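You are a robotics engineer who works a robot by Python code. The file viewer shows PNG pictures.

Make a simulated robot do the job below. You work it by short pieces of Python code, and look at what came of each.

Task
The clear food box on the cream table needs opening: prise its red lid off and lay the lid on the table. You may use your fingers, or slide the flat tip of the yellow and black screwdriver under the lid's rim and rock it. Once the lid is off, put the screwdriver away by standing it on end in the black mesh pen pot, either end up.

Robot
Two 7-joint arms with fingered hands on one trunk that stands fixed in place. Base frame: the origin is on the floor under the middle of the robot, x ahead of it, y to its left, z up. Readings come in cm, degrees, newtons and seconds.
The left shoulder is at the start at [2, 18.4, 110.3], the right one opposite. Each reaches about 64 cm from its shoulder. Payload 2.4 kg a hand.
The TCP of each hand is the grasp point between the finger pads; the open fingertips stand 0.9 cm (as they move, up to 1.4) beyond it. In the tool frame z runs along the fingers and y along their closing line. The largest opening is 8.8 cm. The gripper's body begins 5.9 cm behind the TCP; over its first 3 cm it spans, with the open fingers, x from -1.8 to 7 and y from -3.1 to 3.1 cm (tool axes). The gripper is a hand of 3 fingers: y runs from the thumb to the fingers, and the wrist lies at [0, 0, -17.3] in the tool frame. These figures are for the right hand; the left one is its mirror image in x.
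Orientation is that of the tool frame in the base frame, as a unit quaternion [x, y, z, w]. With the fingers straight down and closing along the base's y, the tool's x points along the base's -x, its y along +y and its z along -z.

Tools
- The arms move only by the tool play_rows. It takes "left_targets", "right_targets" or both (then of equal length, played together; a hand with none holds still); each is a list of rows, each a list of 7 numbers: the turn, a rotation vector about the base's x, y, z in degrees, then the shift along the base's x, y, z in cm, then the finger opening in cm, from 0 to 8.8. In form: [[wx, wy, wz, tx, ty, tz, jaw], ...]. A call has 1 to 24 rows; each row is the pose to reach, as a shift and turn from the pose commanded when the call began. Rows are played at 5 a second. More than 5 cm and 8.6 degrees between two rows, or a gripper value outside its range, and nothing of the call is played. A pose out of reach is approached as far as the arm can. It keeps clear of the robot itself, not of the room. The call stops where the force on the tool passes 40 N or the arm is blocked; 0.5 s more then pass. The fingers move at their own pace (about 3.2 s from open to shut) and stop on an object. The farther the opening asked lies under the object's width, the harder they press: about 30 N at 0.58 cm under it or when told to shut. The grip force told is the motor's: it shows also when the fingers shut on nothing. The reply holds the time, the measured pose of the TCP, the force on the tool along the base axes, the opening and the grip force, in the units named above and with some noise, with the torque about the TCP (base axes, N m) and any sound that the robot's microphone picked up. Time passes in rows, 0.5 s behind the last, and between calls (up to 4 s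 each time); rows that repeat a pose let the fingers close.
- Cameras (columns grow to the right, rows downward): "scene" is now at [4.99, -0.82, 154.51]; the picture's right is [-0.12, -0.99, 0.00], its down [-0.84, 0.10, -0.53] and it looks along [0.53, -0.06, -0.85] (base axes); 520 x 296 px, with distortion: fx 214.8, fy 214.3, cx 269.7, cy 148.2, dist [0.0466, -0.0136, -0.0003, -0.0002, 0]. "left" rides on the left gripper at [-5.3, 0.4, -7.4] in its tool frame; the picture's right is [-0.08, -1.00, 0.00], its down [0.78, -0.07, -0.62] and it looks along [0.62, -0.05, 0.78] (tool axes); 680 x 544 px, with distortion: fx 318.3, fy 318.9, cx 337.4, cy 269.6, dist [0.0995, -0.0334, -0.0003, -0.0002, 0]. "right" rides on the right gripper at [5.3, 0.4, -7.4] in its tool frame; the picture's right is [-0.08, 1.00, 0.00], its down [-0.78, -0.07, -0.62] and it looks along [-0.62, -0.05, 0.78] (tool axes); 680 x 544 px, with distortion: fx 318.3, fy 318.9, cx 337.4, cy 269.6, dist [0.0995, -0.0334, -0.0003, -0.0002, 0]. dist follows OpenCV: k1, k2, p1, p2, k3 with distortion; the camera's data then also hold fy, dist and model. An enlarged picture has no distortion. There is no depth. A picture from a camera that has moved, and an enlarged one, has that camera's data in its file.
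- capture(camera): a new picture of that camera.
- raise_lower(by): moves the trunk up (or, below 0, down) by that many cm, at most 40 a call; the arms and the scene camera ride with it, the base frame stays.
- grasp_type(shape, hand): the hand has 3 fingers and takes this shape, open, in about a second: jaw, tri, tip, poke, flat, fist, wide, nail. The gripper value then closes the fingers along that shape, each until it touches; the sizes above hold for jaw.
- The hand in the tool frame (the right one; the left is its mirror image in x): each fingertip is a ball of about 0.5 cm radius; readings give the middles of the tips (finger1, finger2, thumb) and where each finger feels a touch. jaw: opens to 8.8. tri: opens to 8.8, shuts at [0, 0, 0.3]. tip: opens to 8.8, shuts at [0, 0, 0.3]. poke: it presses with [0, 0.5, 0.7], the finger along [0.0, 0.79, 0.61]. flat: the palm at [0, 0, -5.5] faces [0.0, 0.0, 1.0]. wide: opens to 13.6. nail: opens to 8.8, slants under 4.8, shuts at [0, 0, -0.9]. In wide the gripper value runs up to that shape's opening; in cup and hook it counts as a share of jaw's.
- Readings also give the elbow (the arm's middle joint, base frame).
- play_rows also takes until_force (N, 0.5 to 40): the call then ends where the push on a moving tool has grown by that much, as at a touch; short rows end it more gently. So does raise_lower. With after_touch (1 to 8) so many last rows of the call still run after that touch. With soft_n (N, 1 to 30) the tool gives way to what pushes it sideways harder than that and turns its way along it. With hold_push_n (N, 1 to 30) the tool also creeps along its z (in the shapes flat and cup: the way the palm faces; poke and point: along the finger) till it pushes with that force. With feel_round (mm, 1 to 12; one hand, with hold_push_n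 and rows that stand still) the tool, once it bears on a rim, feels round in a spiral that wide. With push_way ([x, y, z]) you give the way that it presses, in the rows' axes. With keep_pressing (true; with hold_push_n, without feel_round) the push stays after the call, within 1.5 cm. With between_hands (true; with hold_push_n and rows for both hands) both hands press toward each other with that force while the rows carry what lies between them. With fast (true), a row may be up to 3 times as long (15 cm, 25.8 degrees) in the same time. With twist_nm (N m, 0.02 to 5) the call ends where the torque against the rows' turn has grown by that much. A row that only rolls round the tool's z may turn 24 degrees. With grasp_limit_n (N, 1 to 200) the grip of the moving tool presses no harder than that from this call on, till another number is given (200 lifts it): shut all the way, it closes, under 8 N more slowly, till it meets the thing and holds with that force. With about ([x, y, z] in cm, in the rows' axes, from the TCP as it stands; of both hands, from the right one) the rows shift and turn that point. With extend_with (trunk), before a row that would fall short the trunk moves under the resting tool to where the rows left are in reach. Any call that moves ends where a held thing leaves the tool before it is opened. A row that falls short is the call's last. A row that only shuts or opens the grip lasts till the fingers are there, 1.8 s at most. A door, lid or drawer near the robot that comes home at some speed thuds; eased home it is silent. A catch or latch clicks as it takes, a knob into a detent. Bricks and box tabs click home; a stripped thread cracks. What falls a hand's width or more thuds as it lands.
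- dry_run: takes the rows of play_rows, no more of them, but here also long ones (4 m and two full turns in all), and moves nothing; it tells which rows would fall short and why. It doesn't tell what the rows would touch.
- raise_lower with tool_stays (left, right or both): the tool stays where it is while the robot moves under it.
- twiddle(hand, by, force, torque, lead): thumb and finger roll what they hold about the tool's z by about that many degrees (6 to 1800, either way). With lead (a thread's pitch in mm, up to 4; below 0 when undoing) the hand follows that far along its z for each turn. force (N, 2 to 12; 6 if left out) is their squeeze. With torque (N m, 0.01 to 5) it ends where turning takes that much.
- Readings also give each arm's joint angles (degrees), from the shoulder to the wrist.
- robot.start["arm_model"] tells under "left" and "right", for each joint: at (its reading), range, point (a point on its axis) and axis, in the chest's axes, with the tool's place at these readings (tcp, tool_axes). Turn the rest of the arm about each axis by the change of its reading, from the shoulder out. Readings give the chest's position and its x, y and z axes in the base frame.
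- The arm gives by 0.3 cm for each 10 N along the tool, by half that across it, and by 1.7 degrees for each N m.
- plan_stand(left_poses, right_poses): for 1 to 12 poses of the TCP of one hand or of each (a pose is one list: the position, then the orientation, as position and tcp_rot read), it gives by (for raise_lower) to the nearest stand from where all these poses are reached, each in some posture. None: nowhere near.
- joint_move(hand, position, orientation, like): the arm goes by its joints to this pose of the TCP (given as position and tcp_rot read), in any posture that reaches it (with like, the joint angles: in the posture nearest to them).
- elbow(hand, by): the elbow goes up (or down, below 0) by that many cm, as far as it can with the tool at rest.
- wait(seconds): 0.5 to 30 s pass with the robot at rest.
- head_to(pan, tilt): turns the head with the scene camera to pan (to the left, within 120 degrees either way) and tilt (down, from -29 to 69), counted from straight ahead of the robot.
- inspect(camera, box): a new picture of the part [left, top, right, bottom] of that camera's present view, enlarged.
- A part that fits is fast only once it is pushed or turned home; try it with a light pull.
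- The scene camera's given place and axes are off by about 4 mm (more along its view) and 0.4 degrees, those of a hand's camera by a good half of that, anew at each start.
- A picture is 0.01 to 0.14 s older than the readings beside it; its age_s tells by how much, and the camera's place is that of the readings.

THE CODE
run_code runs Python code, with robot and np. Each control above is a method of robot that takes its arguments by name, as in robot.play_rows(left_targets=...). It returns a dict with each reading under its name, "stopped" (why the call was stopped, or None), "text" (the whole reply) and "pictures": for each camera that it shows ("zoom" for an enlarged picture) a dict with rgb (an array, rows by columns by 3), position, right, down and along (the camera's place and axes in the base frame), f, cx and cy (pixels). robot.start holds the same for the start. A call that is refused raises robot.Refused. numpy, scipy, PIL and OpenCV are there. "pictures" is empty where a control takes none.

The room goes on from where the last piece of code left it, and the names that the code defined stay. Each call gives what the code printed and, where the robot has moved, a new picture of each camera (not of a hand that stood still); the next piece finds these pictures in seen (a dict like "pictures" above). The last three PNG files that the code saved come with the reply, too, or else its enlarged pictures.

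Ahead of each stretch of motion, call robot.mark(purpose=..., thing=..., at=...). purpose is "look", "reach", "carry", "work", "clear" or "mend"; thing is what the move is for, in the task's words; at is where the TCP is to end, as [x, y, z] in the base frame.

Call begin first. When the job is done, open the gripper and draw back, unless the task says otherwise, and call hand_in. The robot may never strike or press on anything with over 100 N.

Request:
begin()

```text
The code runs in /workdir/runs/start0.
time_s: 0.0
left_position: [37.53, 27.88, 109.81]
left_tcp_rot: [0.0, 1.0, 0.0, 0.0]
left_wrist_force: [-0.6, -0.1, 0.3]
left_moment: [-0.01, 0.04, 0.0]
left_gripper_width: 8.79
left_finger_force: 0.0
left_shape: jaw
left_fingertips: [[-0.8, 4.92, 0.27], [0.8, 4.89, 0.31], [0.03, -4.96, 0.36]]
left_joint angles: [148.2, 2.9, -20.0, 71.2, 8.2, -77.9, 69.7]
left_elbow: [16.42, 20.76, 129.04]
right_position: [32.47, -2.25, 112.79]
right_tcp_rot: [0.0, 1.0, -0.001, 0.001]
right_wrist_force: [0.8, 0.3, 0.2]
right_moment: [-0.02, -0.03, 0.02]
right_gripper_width: 8.79
right_finger_force: 0.2
right_shape: jaw
right_fingertips: [[0.93, 4.95, 0.49], [-0.79, 4.85, 0.42], [0.04, -4.99, 0.28]]
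right_joint angles: [149.5, 0.6, 45.7, 74.5, -21.9, -84.0, -46.3]
right_elbow: [15.73, -16.95, 130.01]
trunk travel left (down, up): [-31.6, 51.4]
chest position: [-0.07, -0.0, 110.24]
chest axes: [[1.0, 0.0, -0.0003], [0.0, 1.0, -0.0001], [0.0003, 0.0001, 1.0]]
head pan, tilt: [-6.8, 57.7]
at 0 s; pictures: scene, right, left
```

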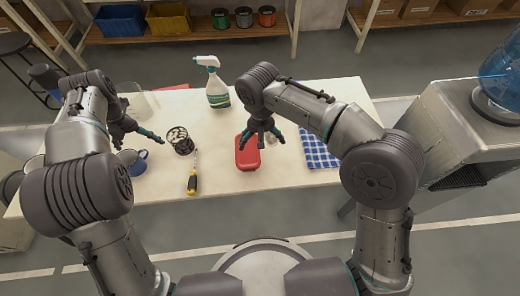

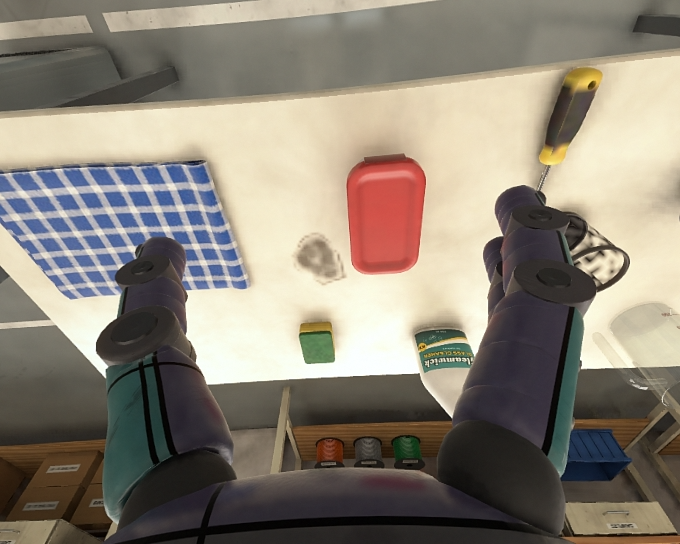

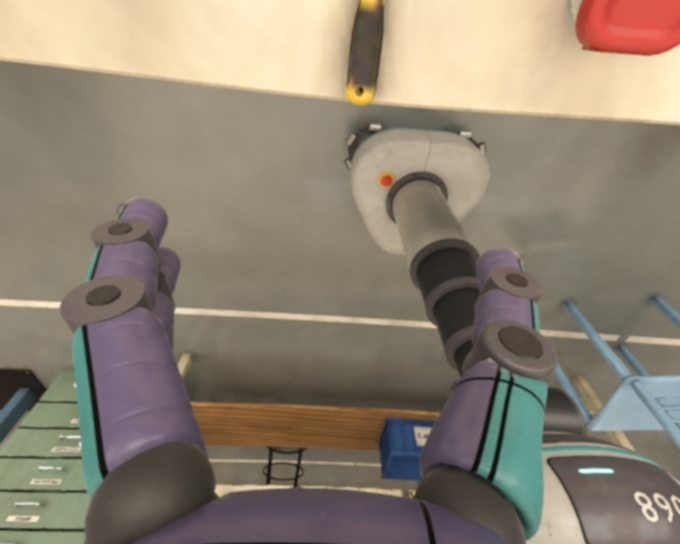

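```python
print(robot.start.keys())
for k,p in robot.start['pictures'].items():
    print(k,{a:b for a,b in p.items() if a!='rgb'})
print(robot.start['arm_model'])
from PIL import Image
def save(p,name): Image.fromarray(np.asarray(p['rgb']).astype('uint8')).save(name)
r1=robot.inspect(camera='scene',box=[150,110,290,210]); z1=r1['pictures']['zoom']; print({a:b for a,b in z1.items() if a!='rgb'},z1['rgb'].shape)
r2=robot.inspect(camera='right',box=[310,135,470,295]); z2=r2['pictures']['zoom']
r3=robot.inspect(camera='scene',box=[0,40,400,240]); z3=r3['pictures']['zoom']
```

```text
dict_keys(['stopped', 'text', 'time_s', 'left_position', 'left_tcp_rot', 'left_wrist_force', 'left_moment', 'left_gripper_width', 'left_finger_force', 'left_shape', 'left_fingertips', 'left_joint angles', 'left_elbow', 'right_position', 'right_tcp_rot', 'right_wrist_force', 'right_moment', 'right_gripper_width', 'right_finger_force', 'right_shape', 'right_fingertips', 'right_joint angles', 'right_elbow', 'trunk travel left (down, up)', 'chest position', 'chest axes', 'head pan, tilt', 'pictures', 'arm_model'])
scene {'position': array([  4.99,  -0.82, 154.51]), 'right': array([-1.177e-01, -9.931e-01,  1.000e-04]), 'down': array([-0.8393,  0.0994, -0.5345]), 'along': array([ 0.5308, -0.063 , -0.8451]), 'f': 214.8, 'cx': 269.7, 'cy': 148.2, 'fy': 214.3, 'dist': array([ 0.0466, -0.0136, -0.0003, -0.0002,  0.    ]), 'model': 'radial', 'age_s': 0.041}
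right {'position': array([ 27.37,  -1.78, 120.19]), 'right': array([8.450e-02, 9.964e-01, 1.000e-04]), 'down': array([ 0.7795, -0.0662,  0.6228]), 'along': array([ 0.6206, -0.0525, -0.7823]), 'f': 318.3, 'cx': 337.4, 'cy': 269.6, 'fy': 318.9, 'dist': array([ 0.0995, -0.0334, -0.0003, -0.0002,  0.    ]), 'model': 'radial', 'age_s': 0.028}
left {'position': array([ 42.84,  28.26, 117.24]), 'right': array([ 0.0845, -0.9964,  0.0022]), 'down': array([-0.7795, -0.0647,  0.623 ]), 'along': array([-0.6207, -0.0543, -0.7822]), 'f': 318.3, 'cx': 337.4, 'cy': 269.6, 'fy': 318.9, 'dist': array([ 0.0995, -0.0334, -0.0003, -0.0002,  0.    ]), 'model': 'radial', 'age_s': 0.039}
{'left': {'at': [148.18, 2.88, -19.98, 71.21, 8.24, -77.89, 69.7], 'range': [[-66.0, 170.0], [-23.0, 147.0], [-147.0, 147.0], [2.0, 144.0], [-164.0, 164.0], [-115.0, 115.0], [-172.0, 172.0]], 'point': [[1.97, 12.31, 0.02], [1.97, 18.43, 0.02], [5.75, 18.79, 6.12], [16.63, 20.52, 18.99], [23.75, 22.75, 20.05], [37.52, 27.84, 16.9], [37.52, 27.84, 11.4]], 'axis': [[0.0, -1.0, -0.0001], [-0.8498, 0.0, 0.5271], [-0.5264, -0.0501, -0.8488], [-0.3152, 0.9386, 0.14], [-0.9171, -0.3392, 0.2094], [0.3469, -0.9379, 0.0001], [-0.0003, 0.0, 1.0]], 'slides': [False, False, False, False, False, False, False], 'tcp': [37.53, 27.84, -0.41], 'tool_axes': [[-1.0, 0.0001, -0.0003], [0.0001, 1.0, 0.0], [0.0003, 0.0, -1.0]]}, 'right': {'at': [149.52, 0.64, 45.73, 74.46, -21.91, -83.98, -46.35], 'range': [[-66.0, 170.0], [-23.0, 147.0], [-147.0, 147.0], [2.0, 144.0], [-164.0, 164.0], [-115.0, 115.0], [-172.0, 172.0]], 'point': [[1.97, -12.32, 0.02], [1.97, -18.44, 0.02], [5.61, -18.52, 6.21], [15.69, -16.83, 19.73], [21.62, -12.51, 21.42], [32.42, -2.2, 19.86], [32.44, -2.2, 14.36]], 'axis': [[0.0, -1.0, -0.0001], [0.8619, 0.0, -0.507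], [0.507, -0.0113, 0.8619], [-0.6132, 0.698, 0.3698], [0.7194, 0.6869, -0.1034], [0.6907, -0.7232, 0.0014], [0.0021, 0.0, -1.0]], 'slides': [False, False, False, False, False, False, False], 'tcp': [32.46, -2.2, 2.56], 'tool_axes': [[-1.0, -0.0005, -0.0021], [-0.0005, 1.0, 0.0], [0.0021, 0.0, -1.0]]}}
{'position': array([  4.99,  -0.82, 154.51]), 'right': array([-1.177e-01, -9.931e-01,  1.000e-04]), 'down': array([-0.8393,  0.0994, -0.5345]), 'along': array([ 0.5308, -0.063 , -0.8451]), 'f': 634.5, 'cx': 404.3, 'cy': 112.9, 'age_s': 0.041} (295, 520, 3)
at 0 s; pictures: 002_zoom.png, 003_zoom.png, 004_zoom.png
```

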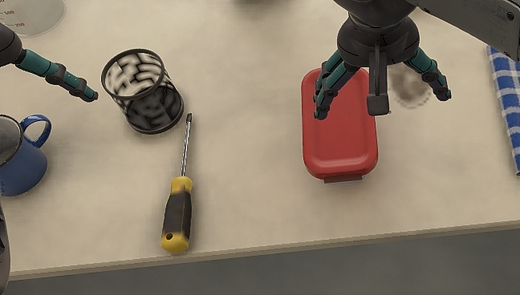

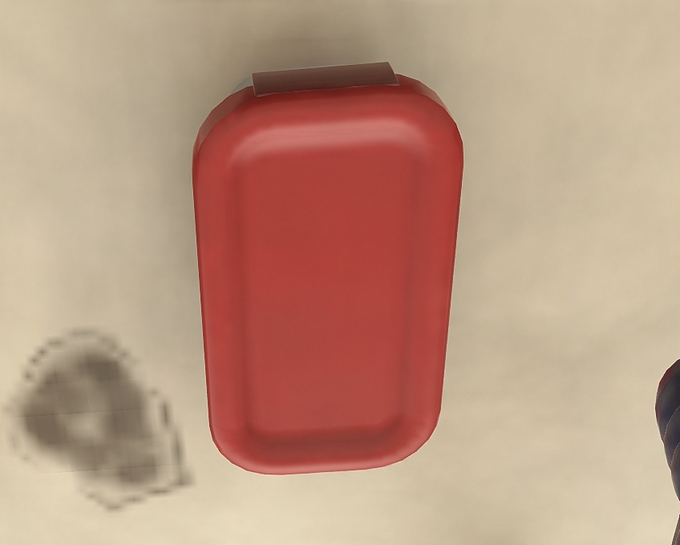

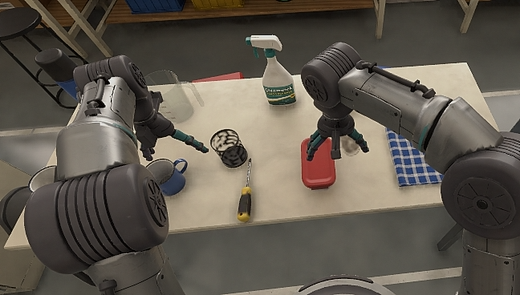

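```python
import cv2
from scipy.spatial.transform import Rotation as Rot
np.set_printoptions(precision=2,suppress=True,linewidth=160)
def ray(p,u,v):
    fy=p.get('fy',p['f'])
    if 'dist' in p and p['dist'] is not None:
        K=np.array([[p['f'],0,p['cx']],[0,fy,p['cy']],[0,0,1]])
        x,y=cv2.undistortPoints(np.array([[[u,v]]],float),K,np.array(p['dist'],float))[0,0]
    else: x,y=(u-p['cx'])/p['f'],(v-p['cy'])/fy
    d=x*np.array(p['right'])+y*np.array(p['down'])+np.array(p['along'])
    return np.array(p['position'],float),d/np.linalg.norm(d)
def proj(p,X):
    X=np.atleast_2d(X)-np.array(p['position'])
    c=np.stack([X@p['right'],X@p['down'],X@p['along']],1)
    K=np.array([[p['f'],0,p['cx']],[0,p.get('fy',p['f']),p['cy']],[0,0,1]])
    d=np.array(p['dist'],float) if 'dist' in p else np.zeros(5)
    return cv2.projectPoints(c,np.zeros(3),np.zeros(3),K,d)[0][:,0]
def tri(*obs):
    A=np.zeros((3,3));b=np.zeros(3);R=[]
    for p,u,v in obs:
        o,d=ray(p,u,v);M=np.eye(3)-np.outer(d,d);A+=M;b+=M@o;R.append((o,M))
    X=np.linalg.solve(A,b)
    return X,np.array([np.linalg.norm(M@(X-o)) for o,M in R])
def onz(p,u,v,z):
    o,d=ray(p,u,v);return o+d*(z-o[2])/d[2]
def zoom(cam,box):
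    return robot.inspect(camera=cam,box=box)['pictures']['zoom']
sA=zoom('scene',[210,128,298,178])
lA=zoom('left',[555,0,680,100])
rA=zoom('right',[335,140,435,220])
```

```text
at 0 s; pictures: 005_zoom.png, 006_zoom.png, 007_zoom.png
```

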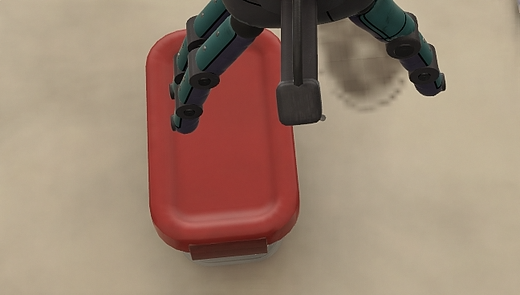

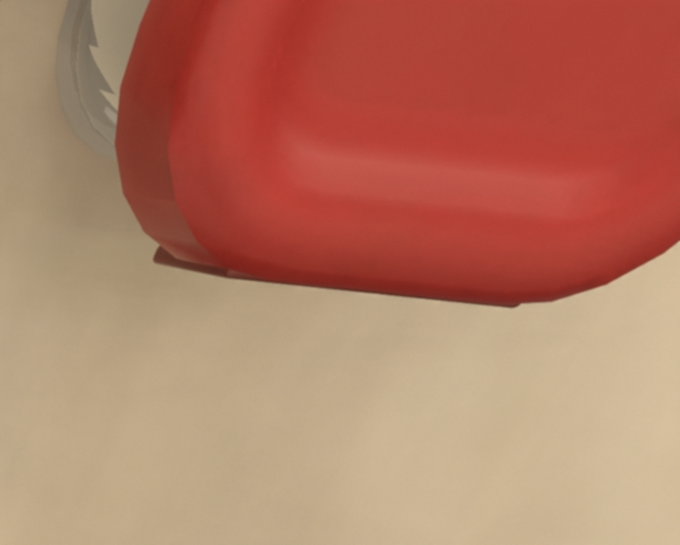

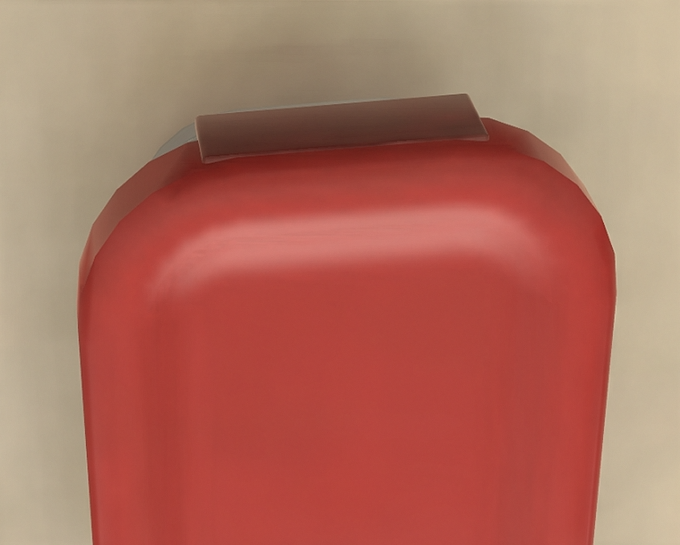

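```python
sB=zoom('scene',[135,140,241,200])
lB=zoom('left',[295,0,435,112])
rB=zoom('right',[480,55,660,199])
```

```text
at 0 s; pictures: 008_zoom.png, 009_zoom.png, 010_zoom.png
```

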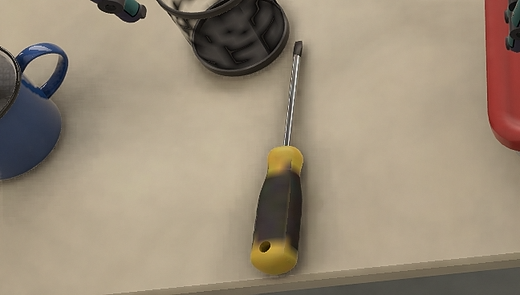

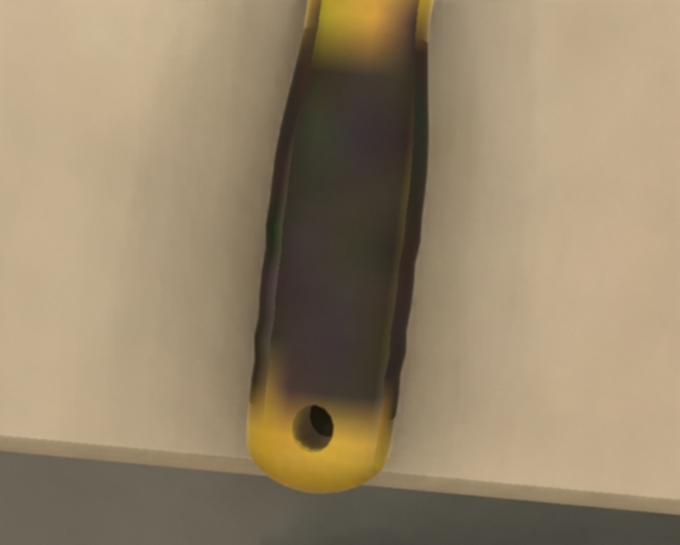

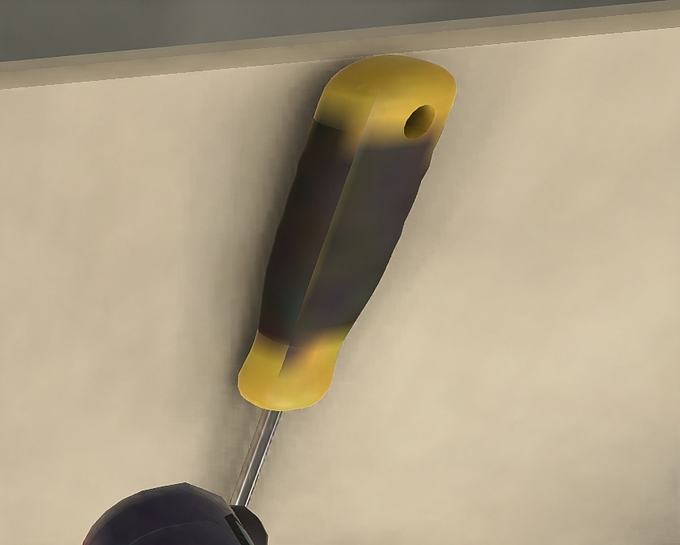

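```python
sC=zoom('scene',[140,117,220,162])
rC=zoom('right',[520,190,660,302])
```

```text
at 0 s; pictures: 011_zoom.png, 012_zoom.png
```

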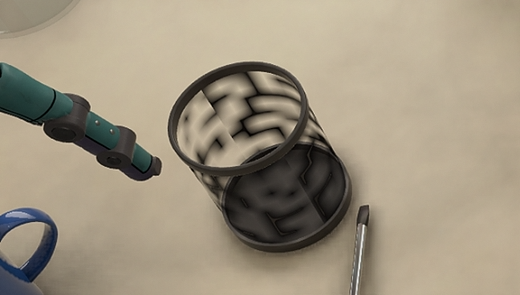

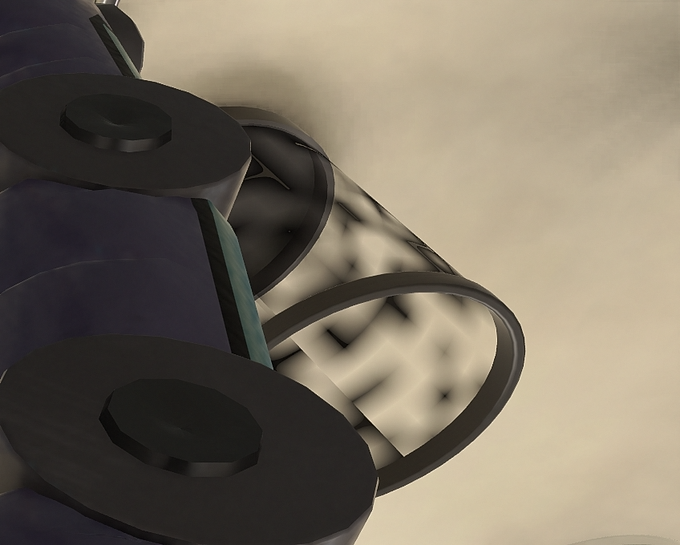

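```python
print('hole',tri((sB,264.5,246.5),(lB,313,428),(rB,419,121)))
print('hole LR',tri((lB,313,428),(rB,419,121)))
print('shaft root',tri((sB,286.5,146),(rB,273,408)))
print('tab +y outer',tri((sA,192,260),(lA,154,262),(rA,468,94)))
print('tab -y outer',tri((sA,267,253),(lA,517,306),(rA,196,116)))
print('tab +y outer',tri((lA,154,262),(rA,468,94)))
print('tab -y outer',tri((lA,517,306),(rA,196,116)))
print('tab +y in',tri((sA,190,245),(rA,488,138)))
print('tab -y in',tri((sA,266,239),(rA,203,163)))
for z in [82,84,85,86,87,88]:
    print(z,'edge L',onz(lB,0,437,z),onz(lB,680,499,z),'R',onz(rB,0,89,z),onz(rB,680,27,z),'S',onz(sB,120,292,z),onz(sB,520,248,z))
```

```text
hole (array([36.83, 24.95, 79.75]), array([0.54, 0.57, 0.25]))
hole LR (array([36.6 , 25.21, 79.16]), array([0.27, 0.27]))
shaft root (array([45.65, 23.76, 79.02]), array([0.32, 0.32]))
tab +y outer (array([41.52,  5.31, 80.59]), array([0.43, 0.45, 0.12]))
tab -y outer (array([41.12,  0.26, 81.97]), array([0.1 , 0.05, 0.14]))
tab +y outer (array([41.37,  5.33, 80.3 ]), array([0.23, 0.23]))
tab -y outer (array([41.1 ,  0.2 , 81.85]), array([0.08, 0.08]))
tab +y in (array([40.67,  4.81, 85.12]), array([0.08, 0.08]))
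tab -y in (array([40.83,  0.21, 84.64]), array([0.04, 0.04]))
82 edge L [36.16 31.73 82.  ] [36.19 17.96 82.  ] R [34.44 11.75 82.  ] [34.5  29.14 82.  ] S [34.14 33.81 82.  ] [34.09  5.65 82.  ]
84 edge L [36.54 31.54 84.  ] [36.57 18.55 84.  ] R [34.07 11.04 84.  ] [34.12 27.52 84.  ] S [33.33 32.86 84.  ] [33.29  5.47 84.  ]
85 edge L [36.73 31.44 85.  ] [36.76 18.84 85.  ] R [33.89 10.69 85.  ] [33.94 26.71 85.  ] S [32.93 32.38 85.  ] [32.88  5.39 85.  ]
86 edge L [36.92 31.34 86.  ] [36.95 19.13 86.  ] R [33.7  10.33 86.  ] [33.75 25.9  86.  ] S [32.53 31.9  86.  ] [32.48  5.3  86.  ]
87 edge L [37.11 31.24 87.  ] [37.14 19.42 87.  ] R [33.52  9.98 87.  ] [33.56 25.09 87.  ] S [32.13 31.42 87.  ] [32.08  5.21 87.  ]
88 edge L [37.3  31.14 88.  ] [37.32 19.72 88.  ] R [33.33  9.63 88.  ] [33.38 24.28 88.  ] S [31.73 30.95 88.  ] [31.68  5.12 88.  ]
at 0 s; pictures: none, as the robot has not moved
```

```python
print('up -y',tri((lA,517,306),(rA,203,163),(sA,266,239)),tri((lA,517,306),(rA,203,163)))
print('up +y',tri((lA,228,274),(rA,488,138),(sA,190,245)),tri((lA,228,274),(rA,488,138)))
def redmask(p):
    a=np.asarray(p['rgb']).astype(int)
    return ((a[...,0]>1.6*a[...,1])&(a[...,0]>60)).astype('uint8')
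def outline(p,z):
    m=redmask(p);c=max(cv2.findContours(m,cv2.RETR_EXTERNAL,cv2.CHAIN_APPROX_NONE)[0],key=len)[:,0]
    return np.array([onz(p,u,v,z) for u,v in c[::3]])
for z in [81,82,83]:
    P=outline(z2,z);print(z,cv2.minAreaRect(P[:,:2].astype('float32')))
    P=outline(sA,z);print(z,cv2.minAreaRect(P[:,:2].astype('float32')))
def circ(P):
    A=np.c_[2*P[:,:2],np.ones(len(P))];s=np.linalg.lstsq(A,(P[:,:2]**2).sum(1),rcond=None)[0];return s[:2],np.sqrt(s[2]+s[0]**2+s[1]**2)
for z in [85,86,87,88]:
    print(z,'rim S',circ(np.array([onz(sC,u,v,z) for u,v in [(167,130),(185,91),(250,61),(292,74),(309,107),(290,148),(225,177),(185,165)]])),
     'R',circ(np.array([onz(rC,u,v,z) for u,v in [(266,325),(330,288),(415,271),(490,292),(525,350),(490,425),(430,471),(380,495)]])))
for z in [77,77.5,78]:
    print(z,'base',circ(np.array([onz(sC,u,v,z) for u,v in [(222,215),(240,241),(277,252),(320,240),(348,211),(352,190)]])), 'boxbase',onz(lA,58,80,z),onz(lA,110,158,z),onz(sA,230,264,z),'tip',onz(sB,299,41,z+1),'butt',onz(sB,273,275,z+1.4),onz(lB,318,492,z+1.4),onz(rB,398,56,z+1.4))
a=zoom('left',[560,0,620,48]); b=zoom('scene',[228,155,272,180]); c=zoom('right',[340,220,430,292])
```

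```text
up -y (array([41.53,  0.39, 82.59]), array([0.44, 0.12, 0.34])) (array([41.41,  0.41, 82.39]), array([0.26, 0.26]))
up +y (array([41.57,  5.27, 82.62]), array([0.47, 0.06, 0.45])) (array([41.42,  5.35, 82.39]), array([0.24, 0.24]))
81 ((50.75074005126953, 2.9521424770355225), (10.16512393951416, 18.29166030883789), 89.8488540649414)
81 ((50.963722229003906, 2.767491102218628), (9.882552146911621, 18.32600212097168), 89.48660278320312)
82 ((50.15413284301758, 2.8313941955566406), (9.905743598937988, 17.82491683959961), 89.8488540649414)
82 ((50.338321685791016, 2.7186875343322754), (9.748111724853516, 18.076704025268555), 89.4865951538086)
83 ((49.55753707885742, 2.710645914077759), (9.64636516571045, 17.358173370361328), 89.8488540649414)
83 ((49.71290969848633, 2.6698858737945557), (9.613676071166992, 17.82740592956543), 89.48660278320312)
85 rim S (array([59.17, 29.63]), np.float64(4.248102594526986)) R (array([58.78, 30.1 ]), np.float64(4.4845147555288785))
86 rim S (array([58.39, 29.2 ]), np.float64(4.186987609712061)) R (array([57.89, 29.19]), np.float64(4.3570775644083035))
87 rim S (array([57.61, 28.76]), np.float64(4.125872624896257)) R (array([56.99, 28.29]), np.float64(4.2296403732872125))
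88 rim S (array([56.83, 28.32]), np.float64(4.064757640080542)) R (array([56.1 , 27.38]), np.float64(4.102203182166942))
77 base (array([58.47, 29.2 ]), np.float64(4.167496641000492)) boxbase [43.46  6.55 77.  ] [42.46  5.06 77.  ] [43.17  2.94 77.  ] tip [56.57 23.87 78.  ] butt [35.58 24.39 78.4 ] [34.97 25.01 78.4 ] [35.23 24.32 78.4 ]
77.5 base (array([58.12, 29.  ]), np.float64(4.140613034749394)) boxbase [43.45  6.82 77.5 ] [42.47  5.35 77.5 ] [42.92  2.91 77.5 ] tip [56.24 23.7  78.5 ] butt [35.38 24.22 78.9 ] [35.08 25.05 78.9 ] [35.14 24.   78.9 ]
78 base (array([57.78, 28.81]), np.float64(4.113729428498526)) boxbase [43.44  7.09 78.  ] [42.47  5.63 78.  ] [42.68  2.89 78.  ] tip [55.9  23.54 79.  ] butt [35.18 24.06 79.4 ] [35.18 25.09 79.4 ] [35.04 23.69 79.4 ]
at 0 s; pictures: 013_zoom.png, 014_zoom.png, 015_zoom.png
```

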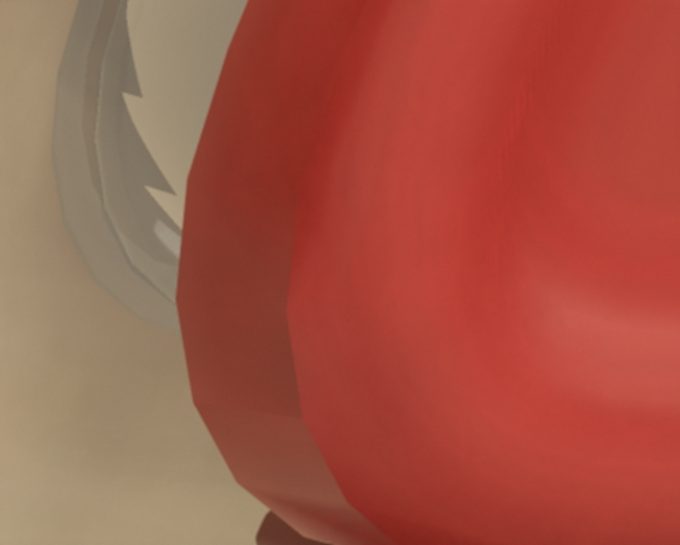

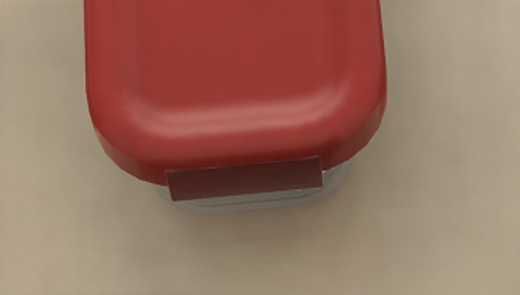

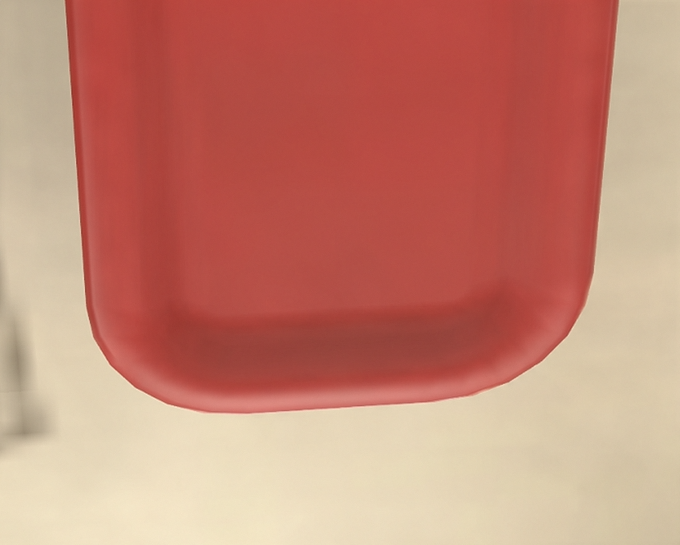

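```python
hL=zoom('scene',[85,100,175,151]); hR=zoom('scene',[215,95,305,151])
S=robot.start
def Rq(q): return Rot.from_quat(q)
def frame(x,z):
    x=np.array(x,float);z=np.array(z,float);return Rot.from_matrix(np.c_[x,np.cross(z,x),z])
def Rhold(t):
    t=np.radians(t);return frame([np.sin(t),0,np.cos(t)],[np.cos(t),0,-np.sin(t)])
def Rdown(t,yaw=0):
    t=np.radians(t);return Rot.from_euler('z',yaw,degrees=True)*frame([-np.cos(t),0,-np.sin(t)],[np.sin(t),0,-np.cos(t)])
def pose(p,R): return list(map(float,p))+list(map(float,R.as_quat()))
print(robot.plan_stand(left_poses=[pose([45.5,2.7,82],Rdown(10)),pose([45.5,15,79],Rdown(10)),pose([43.5,24,78.5],Rdown(-5)),pose([58.2,29.2,88],Rdown(85)),pose([58.2,29.2,99],Rdown(85))],right_poses=[pose([44.7,2.7,78.7],Rhold(12)),pose([35,2.7,81],Rhold(12))]))
# finger joints in the tool frame, from the right camera
p=S['pictures']['right'];R=Rq(S['right_tcp_rot']);T=np.array(S['right_position'])
def intool(u,v,x):
    o,d=ray(p,u,v);o=R.inv().apply(o-T);d=R.inv().apply(d);return o+d*(x-o[0])/d[0]
print('thumb',intool(142,269,.75),intool(140,333,.9),intool(97,345,.8),intool(180,325,.8),'finger',intool(541,216,1.55),intool(553,279,1.7))
```

```text
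{'stopped': None, 'text': 'by: -10.0', 'by': -10.0, 'pictures': {}}
thumb [ 0.75 -4.46 -1.41] [ 0.9  -3.4  -3.54] [ 0.8  -4.13 -3.65] [ 0.8  -2.82 -3.32] finger [ 1.55  4.19 -1.68] [ 1.7   3.36 -3.7 ]
at 0 s; pictures: scene, 016_zoom.png, 017_zoom.png
```

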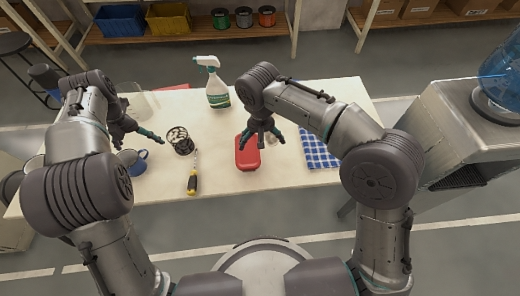

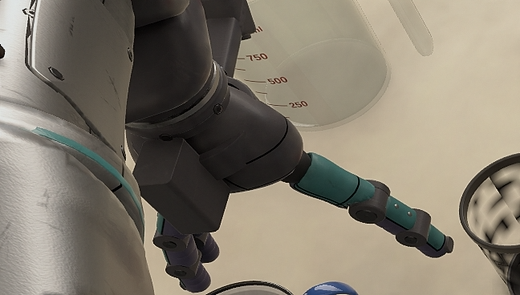

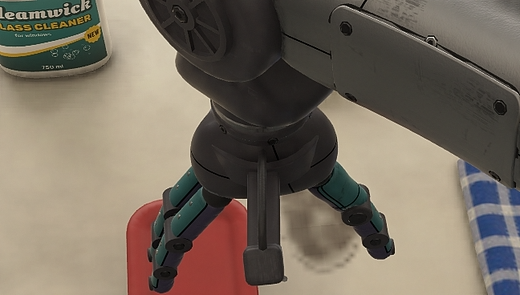

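```python
def ony(p,u,v,y):
    o,d=ray(p,u,v);return o+d*(y-o[1])/d[1]
def onx(p,u,v,x):
    o,d=ray(p,u,v);return o+d*(x-o[0])/d[0]
for y in (26.5,27.9): print([ony(hL,u,v,y) for u,v in [(182,140),(228,188),(218,230),(172,182),(137,178)]])
cur=dict(S)
def rows_to(p0,R0,p1,R1,j0,j1,n,flip=False,ease=False):
    rv=(R1*R0.inv()).as_rotvec(degrees=True)
    if flip: a=np.linalg.norm(rv);rv=rv/a*(a-360)
    s=np.arange(1,n+1)/n
    if ease: s=0.5*s+0.5*(1-np.cos(np.pi*s))/2
    return [list(map(float,np.r_[rv*k,(np.array(p1)-p0)*k,j0+(j1-j0)*k])) for k in s]
for fl in (False,True):
    rw=rows_to(np.array(S['right_position']),Rq(S['right_tcp_rot']),[36,2.7,91.5],Rhold(12),8.8,8.8,24,fl)
    print(np.array(rw[-1]),robot.dry_run(right_targets=rw)['text'])
AM=S['arm_model']
def fk(h,q,chest):
    m=AM[h];Rr=Rot.identity();t=np.zeros(3);pts=[]
    for i in range(7):
        pt=np.array(m['point'][i]);pts.append(Rr.apply(pt)+t+chest)
        Ri=Rot.from_rotvec(np.array(m['axis'][i])*np.radians(q[i]-m['at'][i]))
        t=t+Rr.apply(pt-Ri.apply(pt));Rr=Rr*Ri
    return Rr.apply(m['tcp'])+t+chest,Rr*Rot.from_matrix(np.array(m['tool_axes']).T),pts
from scipy.optimize import least_squares
def ik(h,p,R,q0,chest):
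    lo,hi=np.array(AM[h]['range']).T;q0=np.clip(q0,lo+.1,hi-.1)
    def f(q):
        a,b,_=fk(h,q,chest);return np.r_[a-p,(b*R.inv()).as_rotvec()*30,(q-q0)*0.002]
    s=least_squares(f,q0,bounds=(lo,hi));return s.x,np.linalg.norm(s.fun[:6])
ch=np.array(S['chest position'])
for fl in (False,True):
    rw=rows_to(np.array(S['right_position']),Rq(S['right_tcp_rot']),[36,2.7,91.5],Rhold(12),8.8,8.8,12,fl);q=np.array(S['right_joint angles'])
    for r in rw:
        q,e=ik('right',np.array(S['right_position'])+r[3:6],Rot.from_rotvec(r[:3],degrees=True)*Rq(S['right_tcp_rot']),q,ch);P=fk('right',q,ch)[2];print(q.round(),round(e,2),P[3],P[5])
    print()
```

```text
[array([ 36.08,  26.5 , 119.9 ]), array([ 36.12,  26.5 , 117.02]), array([ 34.29,  26.5 , 116.91]), array([ 34.35,  26.5 , 119.74]), array([ 33.38,  26.5 , 121.26])]
[array([ 37.68,  27.9 , 118.13]), array([ 37.71,  27.9 , 115.1 ]), array([ 35.79,  27.9 , 114.99]), array([ 35.86,  27.9 , 117.96]), array([ 34.83,  27.9 , 119.55])]
[-113.37    0.14  139.72    3.53    4.95  -21.29    8.8 ] every row is in reach
right fingertips at the last pose, as now bent (base frame): [[36.6, -2.1, 92.2], [36.2, -2.1, 90.7], [36.3, 7.8, 91.5]]
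[ 113.46   -0.14 -139.83    3.53    4.95  -21.29    8.8 ] every row is in reach
right fingertips at the last pose, as now bent (base frame): [[36.6, -2.1, 92.2], [36.2, -2.1, 90.7], [36.3, 7.8, 91.5]]
[147.  -5.  46.  72. -28. -87. -55.] 0.0 [ 16.38 -14.32 129.04] [ 32.43   1.01 128.08]
[145. -11.  46.  71. -33. -89. -63.] 0.0 [ 16.71 -12.   128.11] [ 31.88   4.04 125.61]
[143. -16.  46.  72. -40. -88. -70.] 0.0 [ 16.72  -9.89 127.18] [ 30.83   6.7  122.75]
[142. -21.  46.  74. -46. -87. -76.] 0.0 [ 16.5   -7.98 126.28] [ 29.38   8.84 119.55]
[138. -23.  50.  78. -59. -88. -79.] 0.0 [ 17.31  -7.25 124.98] [ 27.63  10.33 116.12]
[132. -23.  54.  83. -74. -92. -80.] 0.0 [ 18.76  -7.13 123.19] [ 25.74  11.11 112.57]
[125. -23.  56.  88. -88. -97. -84.] 0.0 [ 20.09  -7.08 121.18] [ 23.85  11.14 109.03]
[ 119.  -23.   56.   93. -101. -100.  -89.] 0.0 [ 21.15  -7.09 119.2 ] [ 22.11  10.47 105.6 ]
[ 114.  -23.   53.   98. -113. -102.  -95.] 0.0 [ 21.9   -7.15 117.47] [ 20.66   9.15 102.41]
[ 111.  -23.   49.  102. -124. -101. -101.] 0.0 [ 22.4   -7.27 116.1 ] [19.62  7.31 99.55]
[ 108.  -23.   43.  106. -135.  -99. -108.] 0.0 [ 22.75  -7.43 115.09] [19.07  5.09 97.1 ]
[ 107.  -23.   37.  109. -146.  -95. -114.] 0.0 [ 23.01  -7.63 114.38] [19.08  2.69 95.1 ]

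[150.   5.  43.  83. -18. -72. -37.] 0.0 [ 15.52 -18.88 130.1 ] [ 32.44  -4.62 128.09]
[151.  10.  41.  92. -14. -57. -29.] 0.0 [ 15.21 -20.79 130.18] [ 31.89  -6.83 125.63]
[152.  13.  38. 102. -11. -41. -22.] 0.0 [ 14.93 -22.33 130.12] [ 30.85  -8.68 122.77]
[151.  16.  35. 112.  -7. -24. -16.] 0.0 [ 14.97 -23.44 129.84] [ 29.39 -10.   119.58]
[149.  17.  34. 120.  -2.  -6. -12.] 0.0 [ 15.71 -24.23 129.11] [ 27.65 -10.68 116.16]
[143.  19.  35. 127.   1.  14.  -8.] 0.0 [ 17.39 -24.82 127.54] [ 25.76 -10.64 112.61]
[135.  19.  39. 132.   2.  35.  -2.] 0.0 [ 19.83 -24.79 125.01] [ 23.87  -9.86 109.06]
[124.  17.  42. 133.   2.  55.   5.] 0.0 [ 22.41 -23.7  121.71] [ 22.12  -8.36 105.63]
[113.  12.  46. 132.   3.  74.  13.] 0.0 [ 24.5  -21.76 117.86] [ 20.67  -6.22 102.43]
[102.   7.  50. 126.   4.  88.  20.] 0.0 [ 25.69 -19.55 113.75] [19.62 -3.56 99.57]
[ 93.   3.  53. 118.   5.  99.  28.] 0.0 [ 25.94 -17.42 109.8 ] [19.07 -0.52 97.1 ]
[ 84.  -2.  57. 108.   6. 107.  35.] 0.0 [ 25.44 -15.42 106.26] [19.08  2.71 95.09]
at 0 s; pictures: scene
```

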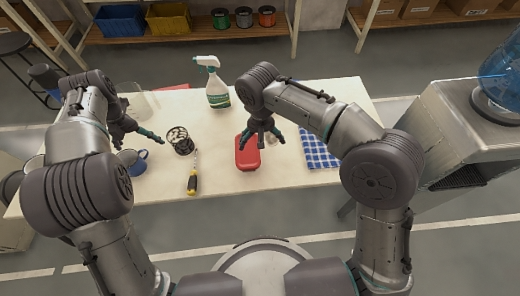

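```python
def upd(r,show=True):
    for k,v in r.items():
        if k not in('pictures','text'): cur[k]=v
    if show: print(r['text'])
    return r
def P(h): return np.array(cur[h+'_position'],float)
def Q(h): return Rq(cur[h+'_tcp_rot'])
robot.mark(purpose='reach',thing='clear food box',at=[36,2.7,80.6])
upd(robot.raise_lower(by=-10),False)
print(P('right'),P('left'))
rw=rows_to(P('right'),Q('right'),[36,2.7,80.6],Rhold(12),8.8,8.8,24,True)
if rw[-1][0]<0: rw=rows_to(P('right'),Q('right'),[36,2.7,80.6],Rhold(12),8.8,8.8,24,False)
d=robot.dry_run(right_targets=rw);print(d['text'])
if 'every row is in reach' in d['text']: upd(robot.play_rows(right_targets=rw))
```

```text
[ 32.56  -2.2  102.86] [37.58 27.84 99.92]
every row is in reach
right fingertips at the last pose, as now bent (base frame): [[36.5, -2.2, 81.3], [36.1, -2.2, 79.7], [36.2, 7.7, 80.5]]
time_s: 6.9
left_position: [37.54, 27.85, 99.89]
left_tcp_rot: [0.0, 1.0, 0.0, 0.0]
left_wrist_force: [1.0, -0.3, -0.2]
left_moment: [-0.01, -0.01, 0.0]
left_gripper_width: 8.79
left_finger_force: 0.1
left_shape: jaw
left_fingertips: [[-0.8, 4.92, 0.27], [0.8, 4.89, 0.31], [0.03, -4.96, 0.36]]
left_joint angles: [148.1, 2.9, -20.0, 70.9, 8.3, -78.1, 69.7]
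left_elbow: [16.54, 20.46, 119.19]
right_position: [35.88, 2.62, 80.52]
right_tcp_rot: [0.777, -0.001, 0.629, 0.004]
right_wrist_force: [-0.3, -0.5, 0.8]
right_moment: [-0.01, 0.0, -0.03]
right_gripper_width: 8.79
right_finger_force: 0.2
right_shape: jaw
right_fingertips: [[0.93, 4.95, 0.49], [-0.79, 4.85, 0.42], [0.04, -4.99, 0.28]]
right_joint angles: [80.7, -1.7, 57.3, 106.9, 3.5, 107.1, 33.5]
right_elbow: [25.28, -15.53, 95.03]
right joints allow a turn about the tool's z of: [210.0, -230.0]
trunk travel left (down, up): [-21.6, 61.4]
chest position: [-0.01, 0.01, 100.35]
chest axes: [[1.0, 0.0, -0.0003], [0.0, 1.0, -0.0001], [0.0003, 0.0001, 1.0]]
head pan, tilt: [-6.8, 57.7]
at 7 s; pictures: scene, right, left
```

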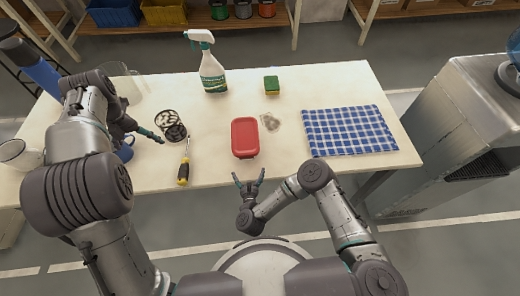

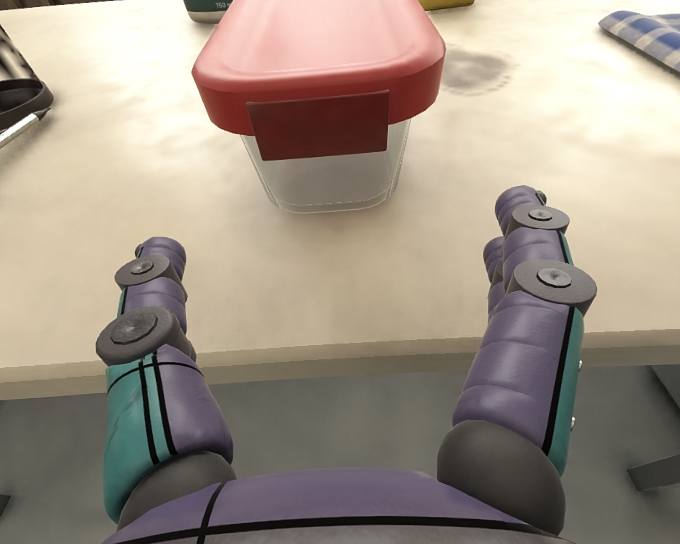

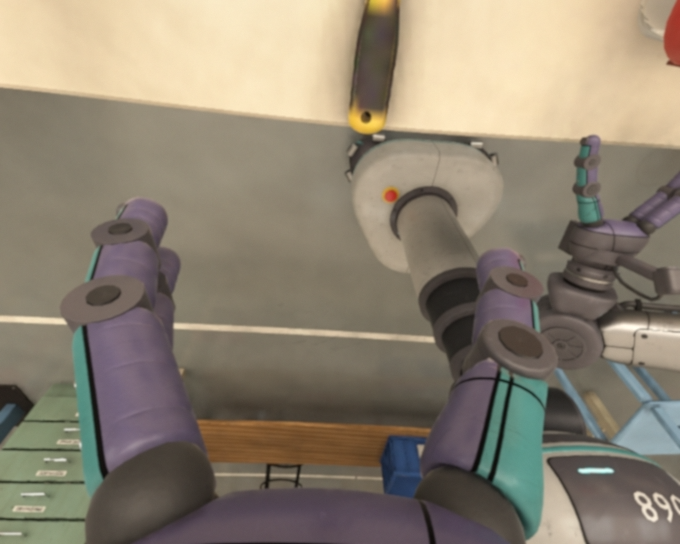

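```python
V1=dict(seen)
rD=zoom('right',[175,0,465,232]); lD=zoom('left',[440,125,680,375]); sD=zoom('scene',[195,110,295,167])
```

```text
at 7 s; pictures: 027_zoom.png, 028_zoom.png, 029_zoom.png
```

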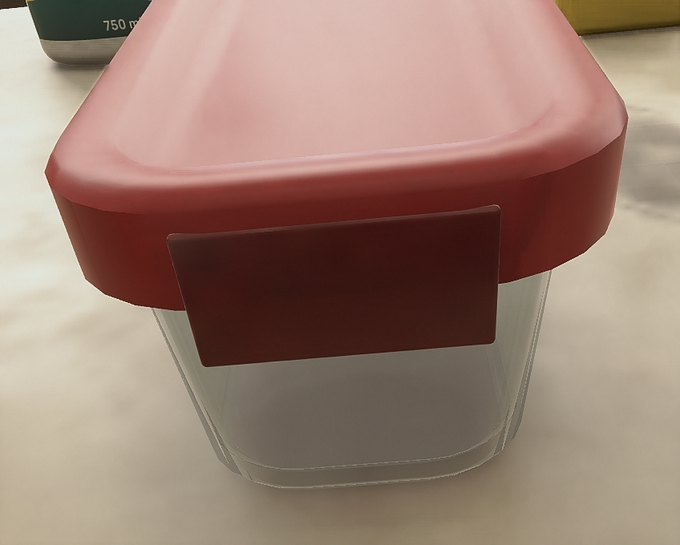

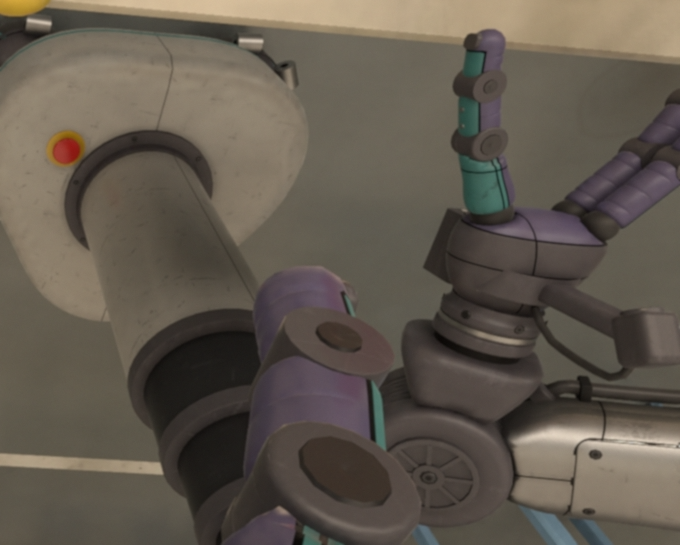

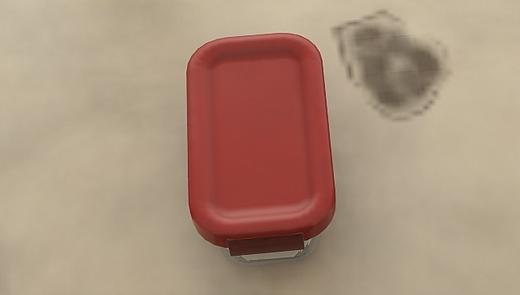

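```python
print('tab top +y',tri((rD,166,235),(rA,488,138)),tri((rD,166,235),(rA,488,138),(lA,228,274),(sD,229,239)))
print('tab top -y',tri((rD,500,205),(rA,203,163)),tri((rD,500,205),(rA,203,163),(lA,517,306),(sD,303,233)))
print('tab bot +y',tri((rD,203,367),(rA,468,94)),tri((rD,203,367),(rA,468,94),(lA,154,262),(sD,231,256)))
print('tab bot -y',tri((rD,495,343),(rA,196,116)),tri((rD,495,343),(rA,196,116),(sD,304,249)))
pr=V1['right'];pl=V1['left']
for z in (76.5,77,77.5): print(z,'edge',onz(pr,340,346,z),onz(pr,20,368,z),onz(pl,200,108,z),onz(rB,0,89,z),'base',onz(rD,350,488,z),onz(rD,222,462,z),onz(rD,515,440,z),onz(sD,268,265,z),onz(lA,58,80,z),onz(lA,110,158,z))
for x in (41.5,42,43,44,44.5): print(x,[onx(rD,u,v,x) for u,v in [(184,311),(498,284),(86,279),(608,230),(46,175),(627,125),(152,309),(551,270)]])
for y in (1.5,2.6,3.8): print([Q('right').inv().apply(ony(lD,u,v,y)-P('right')) for u,v in [(448,209),(424,268)]])
for z in (82,82.5,83):
    Pp=outline(sD,z);print(z,cv2.minAreaRect(Pp[:,:2].astype('float32')),onz(sD,255,34,z),onz(z2,325,471,z))
```

```text
tab top +y (array([41.59,  5.39, 82.46]), array([0.15, 0.15])) (array([41.53,  5.31, 82.57]), array([0.22, 0.1 , 0.4 , 0.5 ]))
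tab top -y (array([41.71,  0.46, 82.37]), array([0.16, 0.16])) (array([41.53,  0.45, 82.53]), array([0.21, 0.18, 0.39, 0.36]))
tab bot +y (array([41.56,  5.39, 80.3 ]), array([0.15, 0.15])) (array([41.48,  5.34, 80.47]), array([0.2 , 0.14, 0.36, 0.44]))
tab bot -y (array([41.65,  0.47, 80.2 ]), array([0.15, 0.15])) (array([41.83,  0.41, 80.15]), array([0.18, 0.21, 0.22]))
76.5 edge [35.24  2.9  76.5 ] [35.26 14.43 76.5 ] [35.26 39.51 76.5 ] [35.46 13.7  76.5 ] base [42.67  3.46 76.5 ] [43.9   6.39 76.5 ] [43.88 -0.24 76.5 ] [43.17  2.97 76.5 ] [43.47  6.28 76.5 ] [42.46  4.77 76.5 ]
77 edge [34.99  2.88 77.  ] [35.01 13.86 77.  ] [35.38 39.33 77.  ] [35.37 13.52 77.  ] base [42.07  3.41 77.  ] [43.25  6.2  77.  ] [43.23 -0.12 77.  ] [42.89  2.94 77.  ] [43.46  6.55 77.  ] [42.46  5.06 77.  ]
77.5 edge [34.75  2.85 77.5 ] [34.77 13.3  77.5 ] [35.51 39.15 77.5 ] [35.28 13.35 77.5 ] base [41.48  3.35 77.5 ] [42.6   6.01 77.5 ] [42.58 -0.   77.5 ] [42.61  2.91 77.5 ] [43.45  6.82 77.5 ] [42.47  5.35 77.5 ]
41.5 [array([41.5 ,  5.58, 81.33]), array([41.5 ,  0.63, 81.33]), array([41.5 ,  6.93, 81.96]), array([41.5 , -0.96, 82.  ]), array([41.5 ,  6.93, 83.42]), array([41.5 , -1.  , 83.36]), array([41.5 ,  6.07, 81.41]), array([41.5 , -0.17, 81.47])]
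42 [array([42.  ,  5.73, 81.07]), array([42.  ,  0.56, 81.07]), array([42.  ,  7.13, 81.74]), array([42.  , -1.1 , 81.77]), array([42.  ,  7.13, 83.26]), array([42.  , -1.15, 83.19]), array([42.  ,  6.24, 81.16]), array([42.  , -0.28, 81.23])]
43 [array([43.  ,  6.01, 80.57]), array([43.  ,  0.42, 80.56]), array([43.  ,  7.53, 81.28]), array([43.  , -1.38, 81.32]), array([43.  ,  7.53, 82.93]), array([43.  , -1.43, 82.86]), array([43.  ,  6.57, 80.65]), array([43.  , -0.49, 80.73])]
44 [array([44.  ,  6.3 , 80.06]), array([44.  ,  0.27, 80.05]), array([44.  ,  7.93, 80.83]), array([44.  , -1.66, 80.87]), array([44.  ,  7.94, 82.61]), array([44.  , -1.72, 82.53]), array([44.  ,  6.89, 80.15]), array([44.  , -0.7 , 80.23])]
44.5 [array([44.5 ,  6.44, 79.8 ]), array([44.5,  0.2, 79.8]), array([44.5 ,  8.13, 80.6 ]), array([44.5 , -1.8 , 80.65]), array([44.5 ,  8.14, 82.44]), array([44.5 , -1.86, 82.36]), array([44.5 ,  7.06, 79.9 ]), array([44.5 , -0.81, 79.99])]
[array([-6.79,  1.15, -7.75]), array([ -6.77,   1.18, -11.  ])]
[array([-5.38,  0.06, -7.39]), array([ -5.37,   0.08, -10.5 ])]
[array([-3.85, -1.14, -6.99]), array([-3.83, -1.12, -9.96])]
82 ((50.23872375488281, 2.7166941165924072), (9.749773025512695, 18.3415470123291), 89.46625518798828) [59.48  2.43 82.  ] [59.05  2.89 82.  ]
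82.5 ((49.876853942871094, 2.688408851623535), (9.671796798706055, 18.194862365722656), 89.46625518798828) [59.04  2.41 82.5 ] [58.64  2.83 82.5 ]
83 ((49.514976501464844, 2.6601250171661377), (9.59382438659668, 18.04817771911621), 89.46625518798828) [58.61  2.38 83.  ] [58.22  2.77 83.  ]
at 7 s; pictures: none, as the robot has not moved
```

```python
def brief(r,hs=('left','right')):
    upd(r,False);print('t',r['time_s'],'stopped:',r['stopped'])
    for h in hs: print(h,r[h+'_position'],r[h+'_tcp_rot'],'F',r[h+'_wrist_force'],'M',r[h+'_moment'],'w',r[h+'_gripper_width'],'grip',r[h+'_finger_force'])
    known=('time_s','_position','_tcp_rot','_wrist_force','_moment','_gripper_width','_finger_force','_shape','_fingertips','_joint angles','_elbow','trunk travel','chest ','head pan','joints allow')
    for l in r['text'].split('\n'):
        if not any(k in l.split(':')[0] for k in known): print('  ',l)
    return r
robot.mark(purpose='reach',thing='clear food box',at=[44.5,3.0,78.7])
p0=P('right');rv=(Rhold(14)*Q('right').inv()).as_rotvec(degrees=True);dl=np.array([44.5,3.0,78.7])-p0
rw=[]
for i in range(1,11):
    s=i/10;k=min(1,s/0.65);k=np.sin(k*np.pi/2)
    rw.append(list(map(float,np.r_[rv*k,dl[0]*s,dl[1]*k,dl[2]*k,8.8])))
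r=brief(robot.play_rows(right_targets=rw,until_force=6))
```

```text
t 10.9 stopped: None
left [37.54, 27.86, 99.89] [0.0, 1.0, 0.0, 0.0] F [-0.4, -0.7, 0.1] M [0.01, 0.0, -0.04] w 8.79 grip 0.1
right [44.63, 3.0, 78.78] [0.788, 0.0, 0.616, -0.004] F [0.8, -0.4, -0.2] M [0.01, 0.04, 0.0] w 8.79 grip 0.0
at 11 s; pictures: scene, right
```

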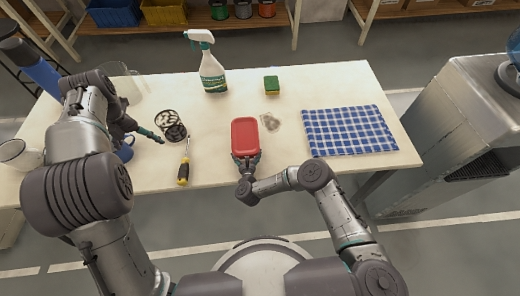

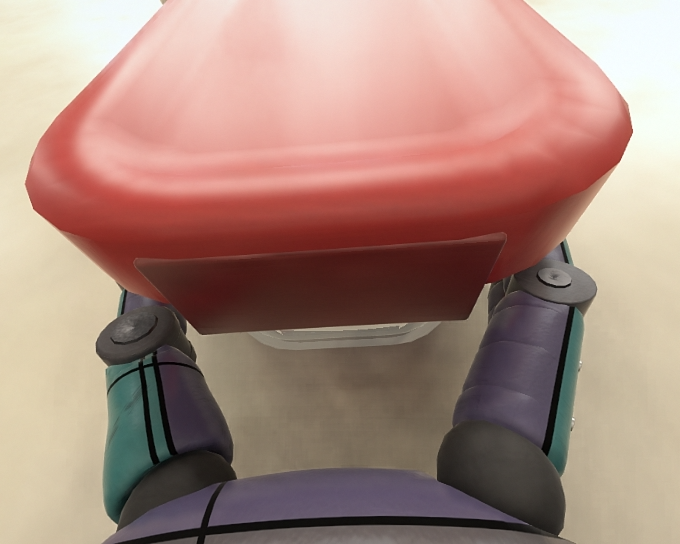

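```python
pr2=seen['right']
print([tri((rD,*a),(pr2,*b)) for a,b in [((166,235),(134,259)),((500,205),(507,233)),((203,367),(201,334)),((495,343),(467,319))]])
robot.mark(purpose='reach',thing='clear food box',at=[44.6,3.0,78.8])
r=brief(robot.play_rows(right_targets=[[0,0,0,0,0,0,j] for j in (7.9,6.5,6.5)],grasp_limit_n=30),('right',))
print(r['right_fingertips'])
```

```text
[(array([41.7 ,  5.57, 82.4 ]), array([0.02, 0.02])), (array([41.59,  0.61, 82.47]), array([0.03, 0.03])), (array([41.62,  5.55, 80.25]), array([0.02, 0.02])), (array([41.57,  0.61, 80.3 ]), array([0.03, 0.03]))]
t 12.3 stopped: None
right [44.64, 3.0, 78.79] [0.788, 0.0, 0.616, -0.004] F [0.0, -0.5, 0.6] M [0.05, 0.02, 0.02] w 7.61 grip 29.7
   left_mean force: [0.06, -0.2, 0.1]
   right_mean force: [0.02, 0.06, 0.06]
   right_touch: [[0.8, 4.07, 0.27], [-0.73, 3.85, 0.58], [0.03, -3.72, 0.23]]
[[0.82, 4.15, 0.54], [-0.79, 4.15, 0.59], [-0.03, -3.97, 0.44]]
at 12 s; pictures: scene, right
```

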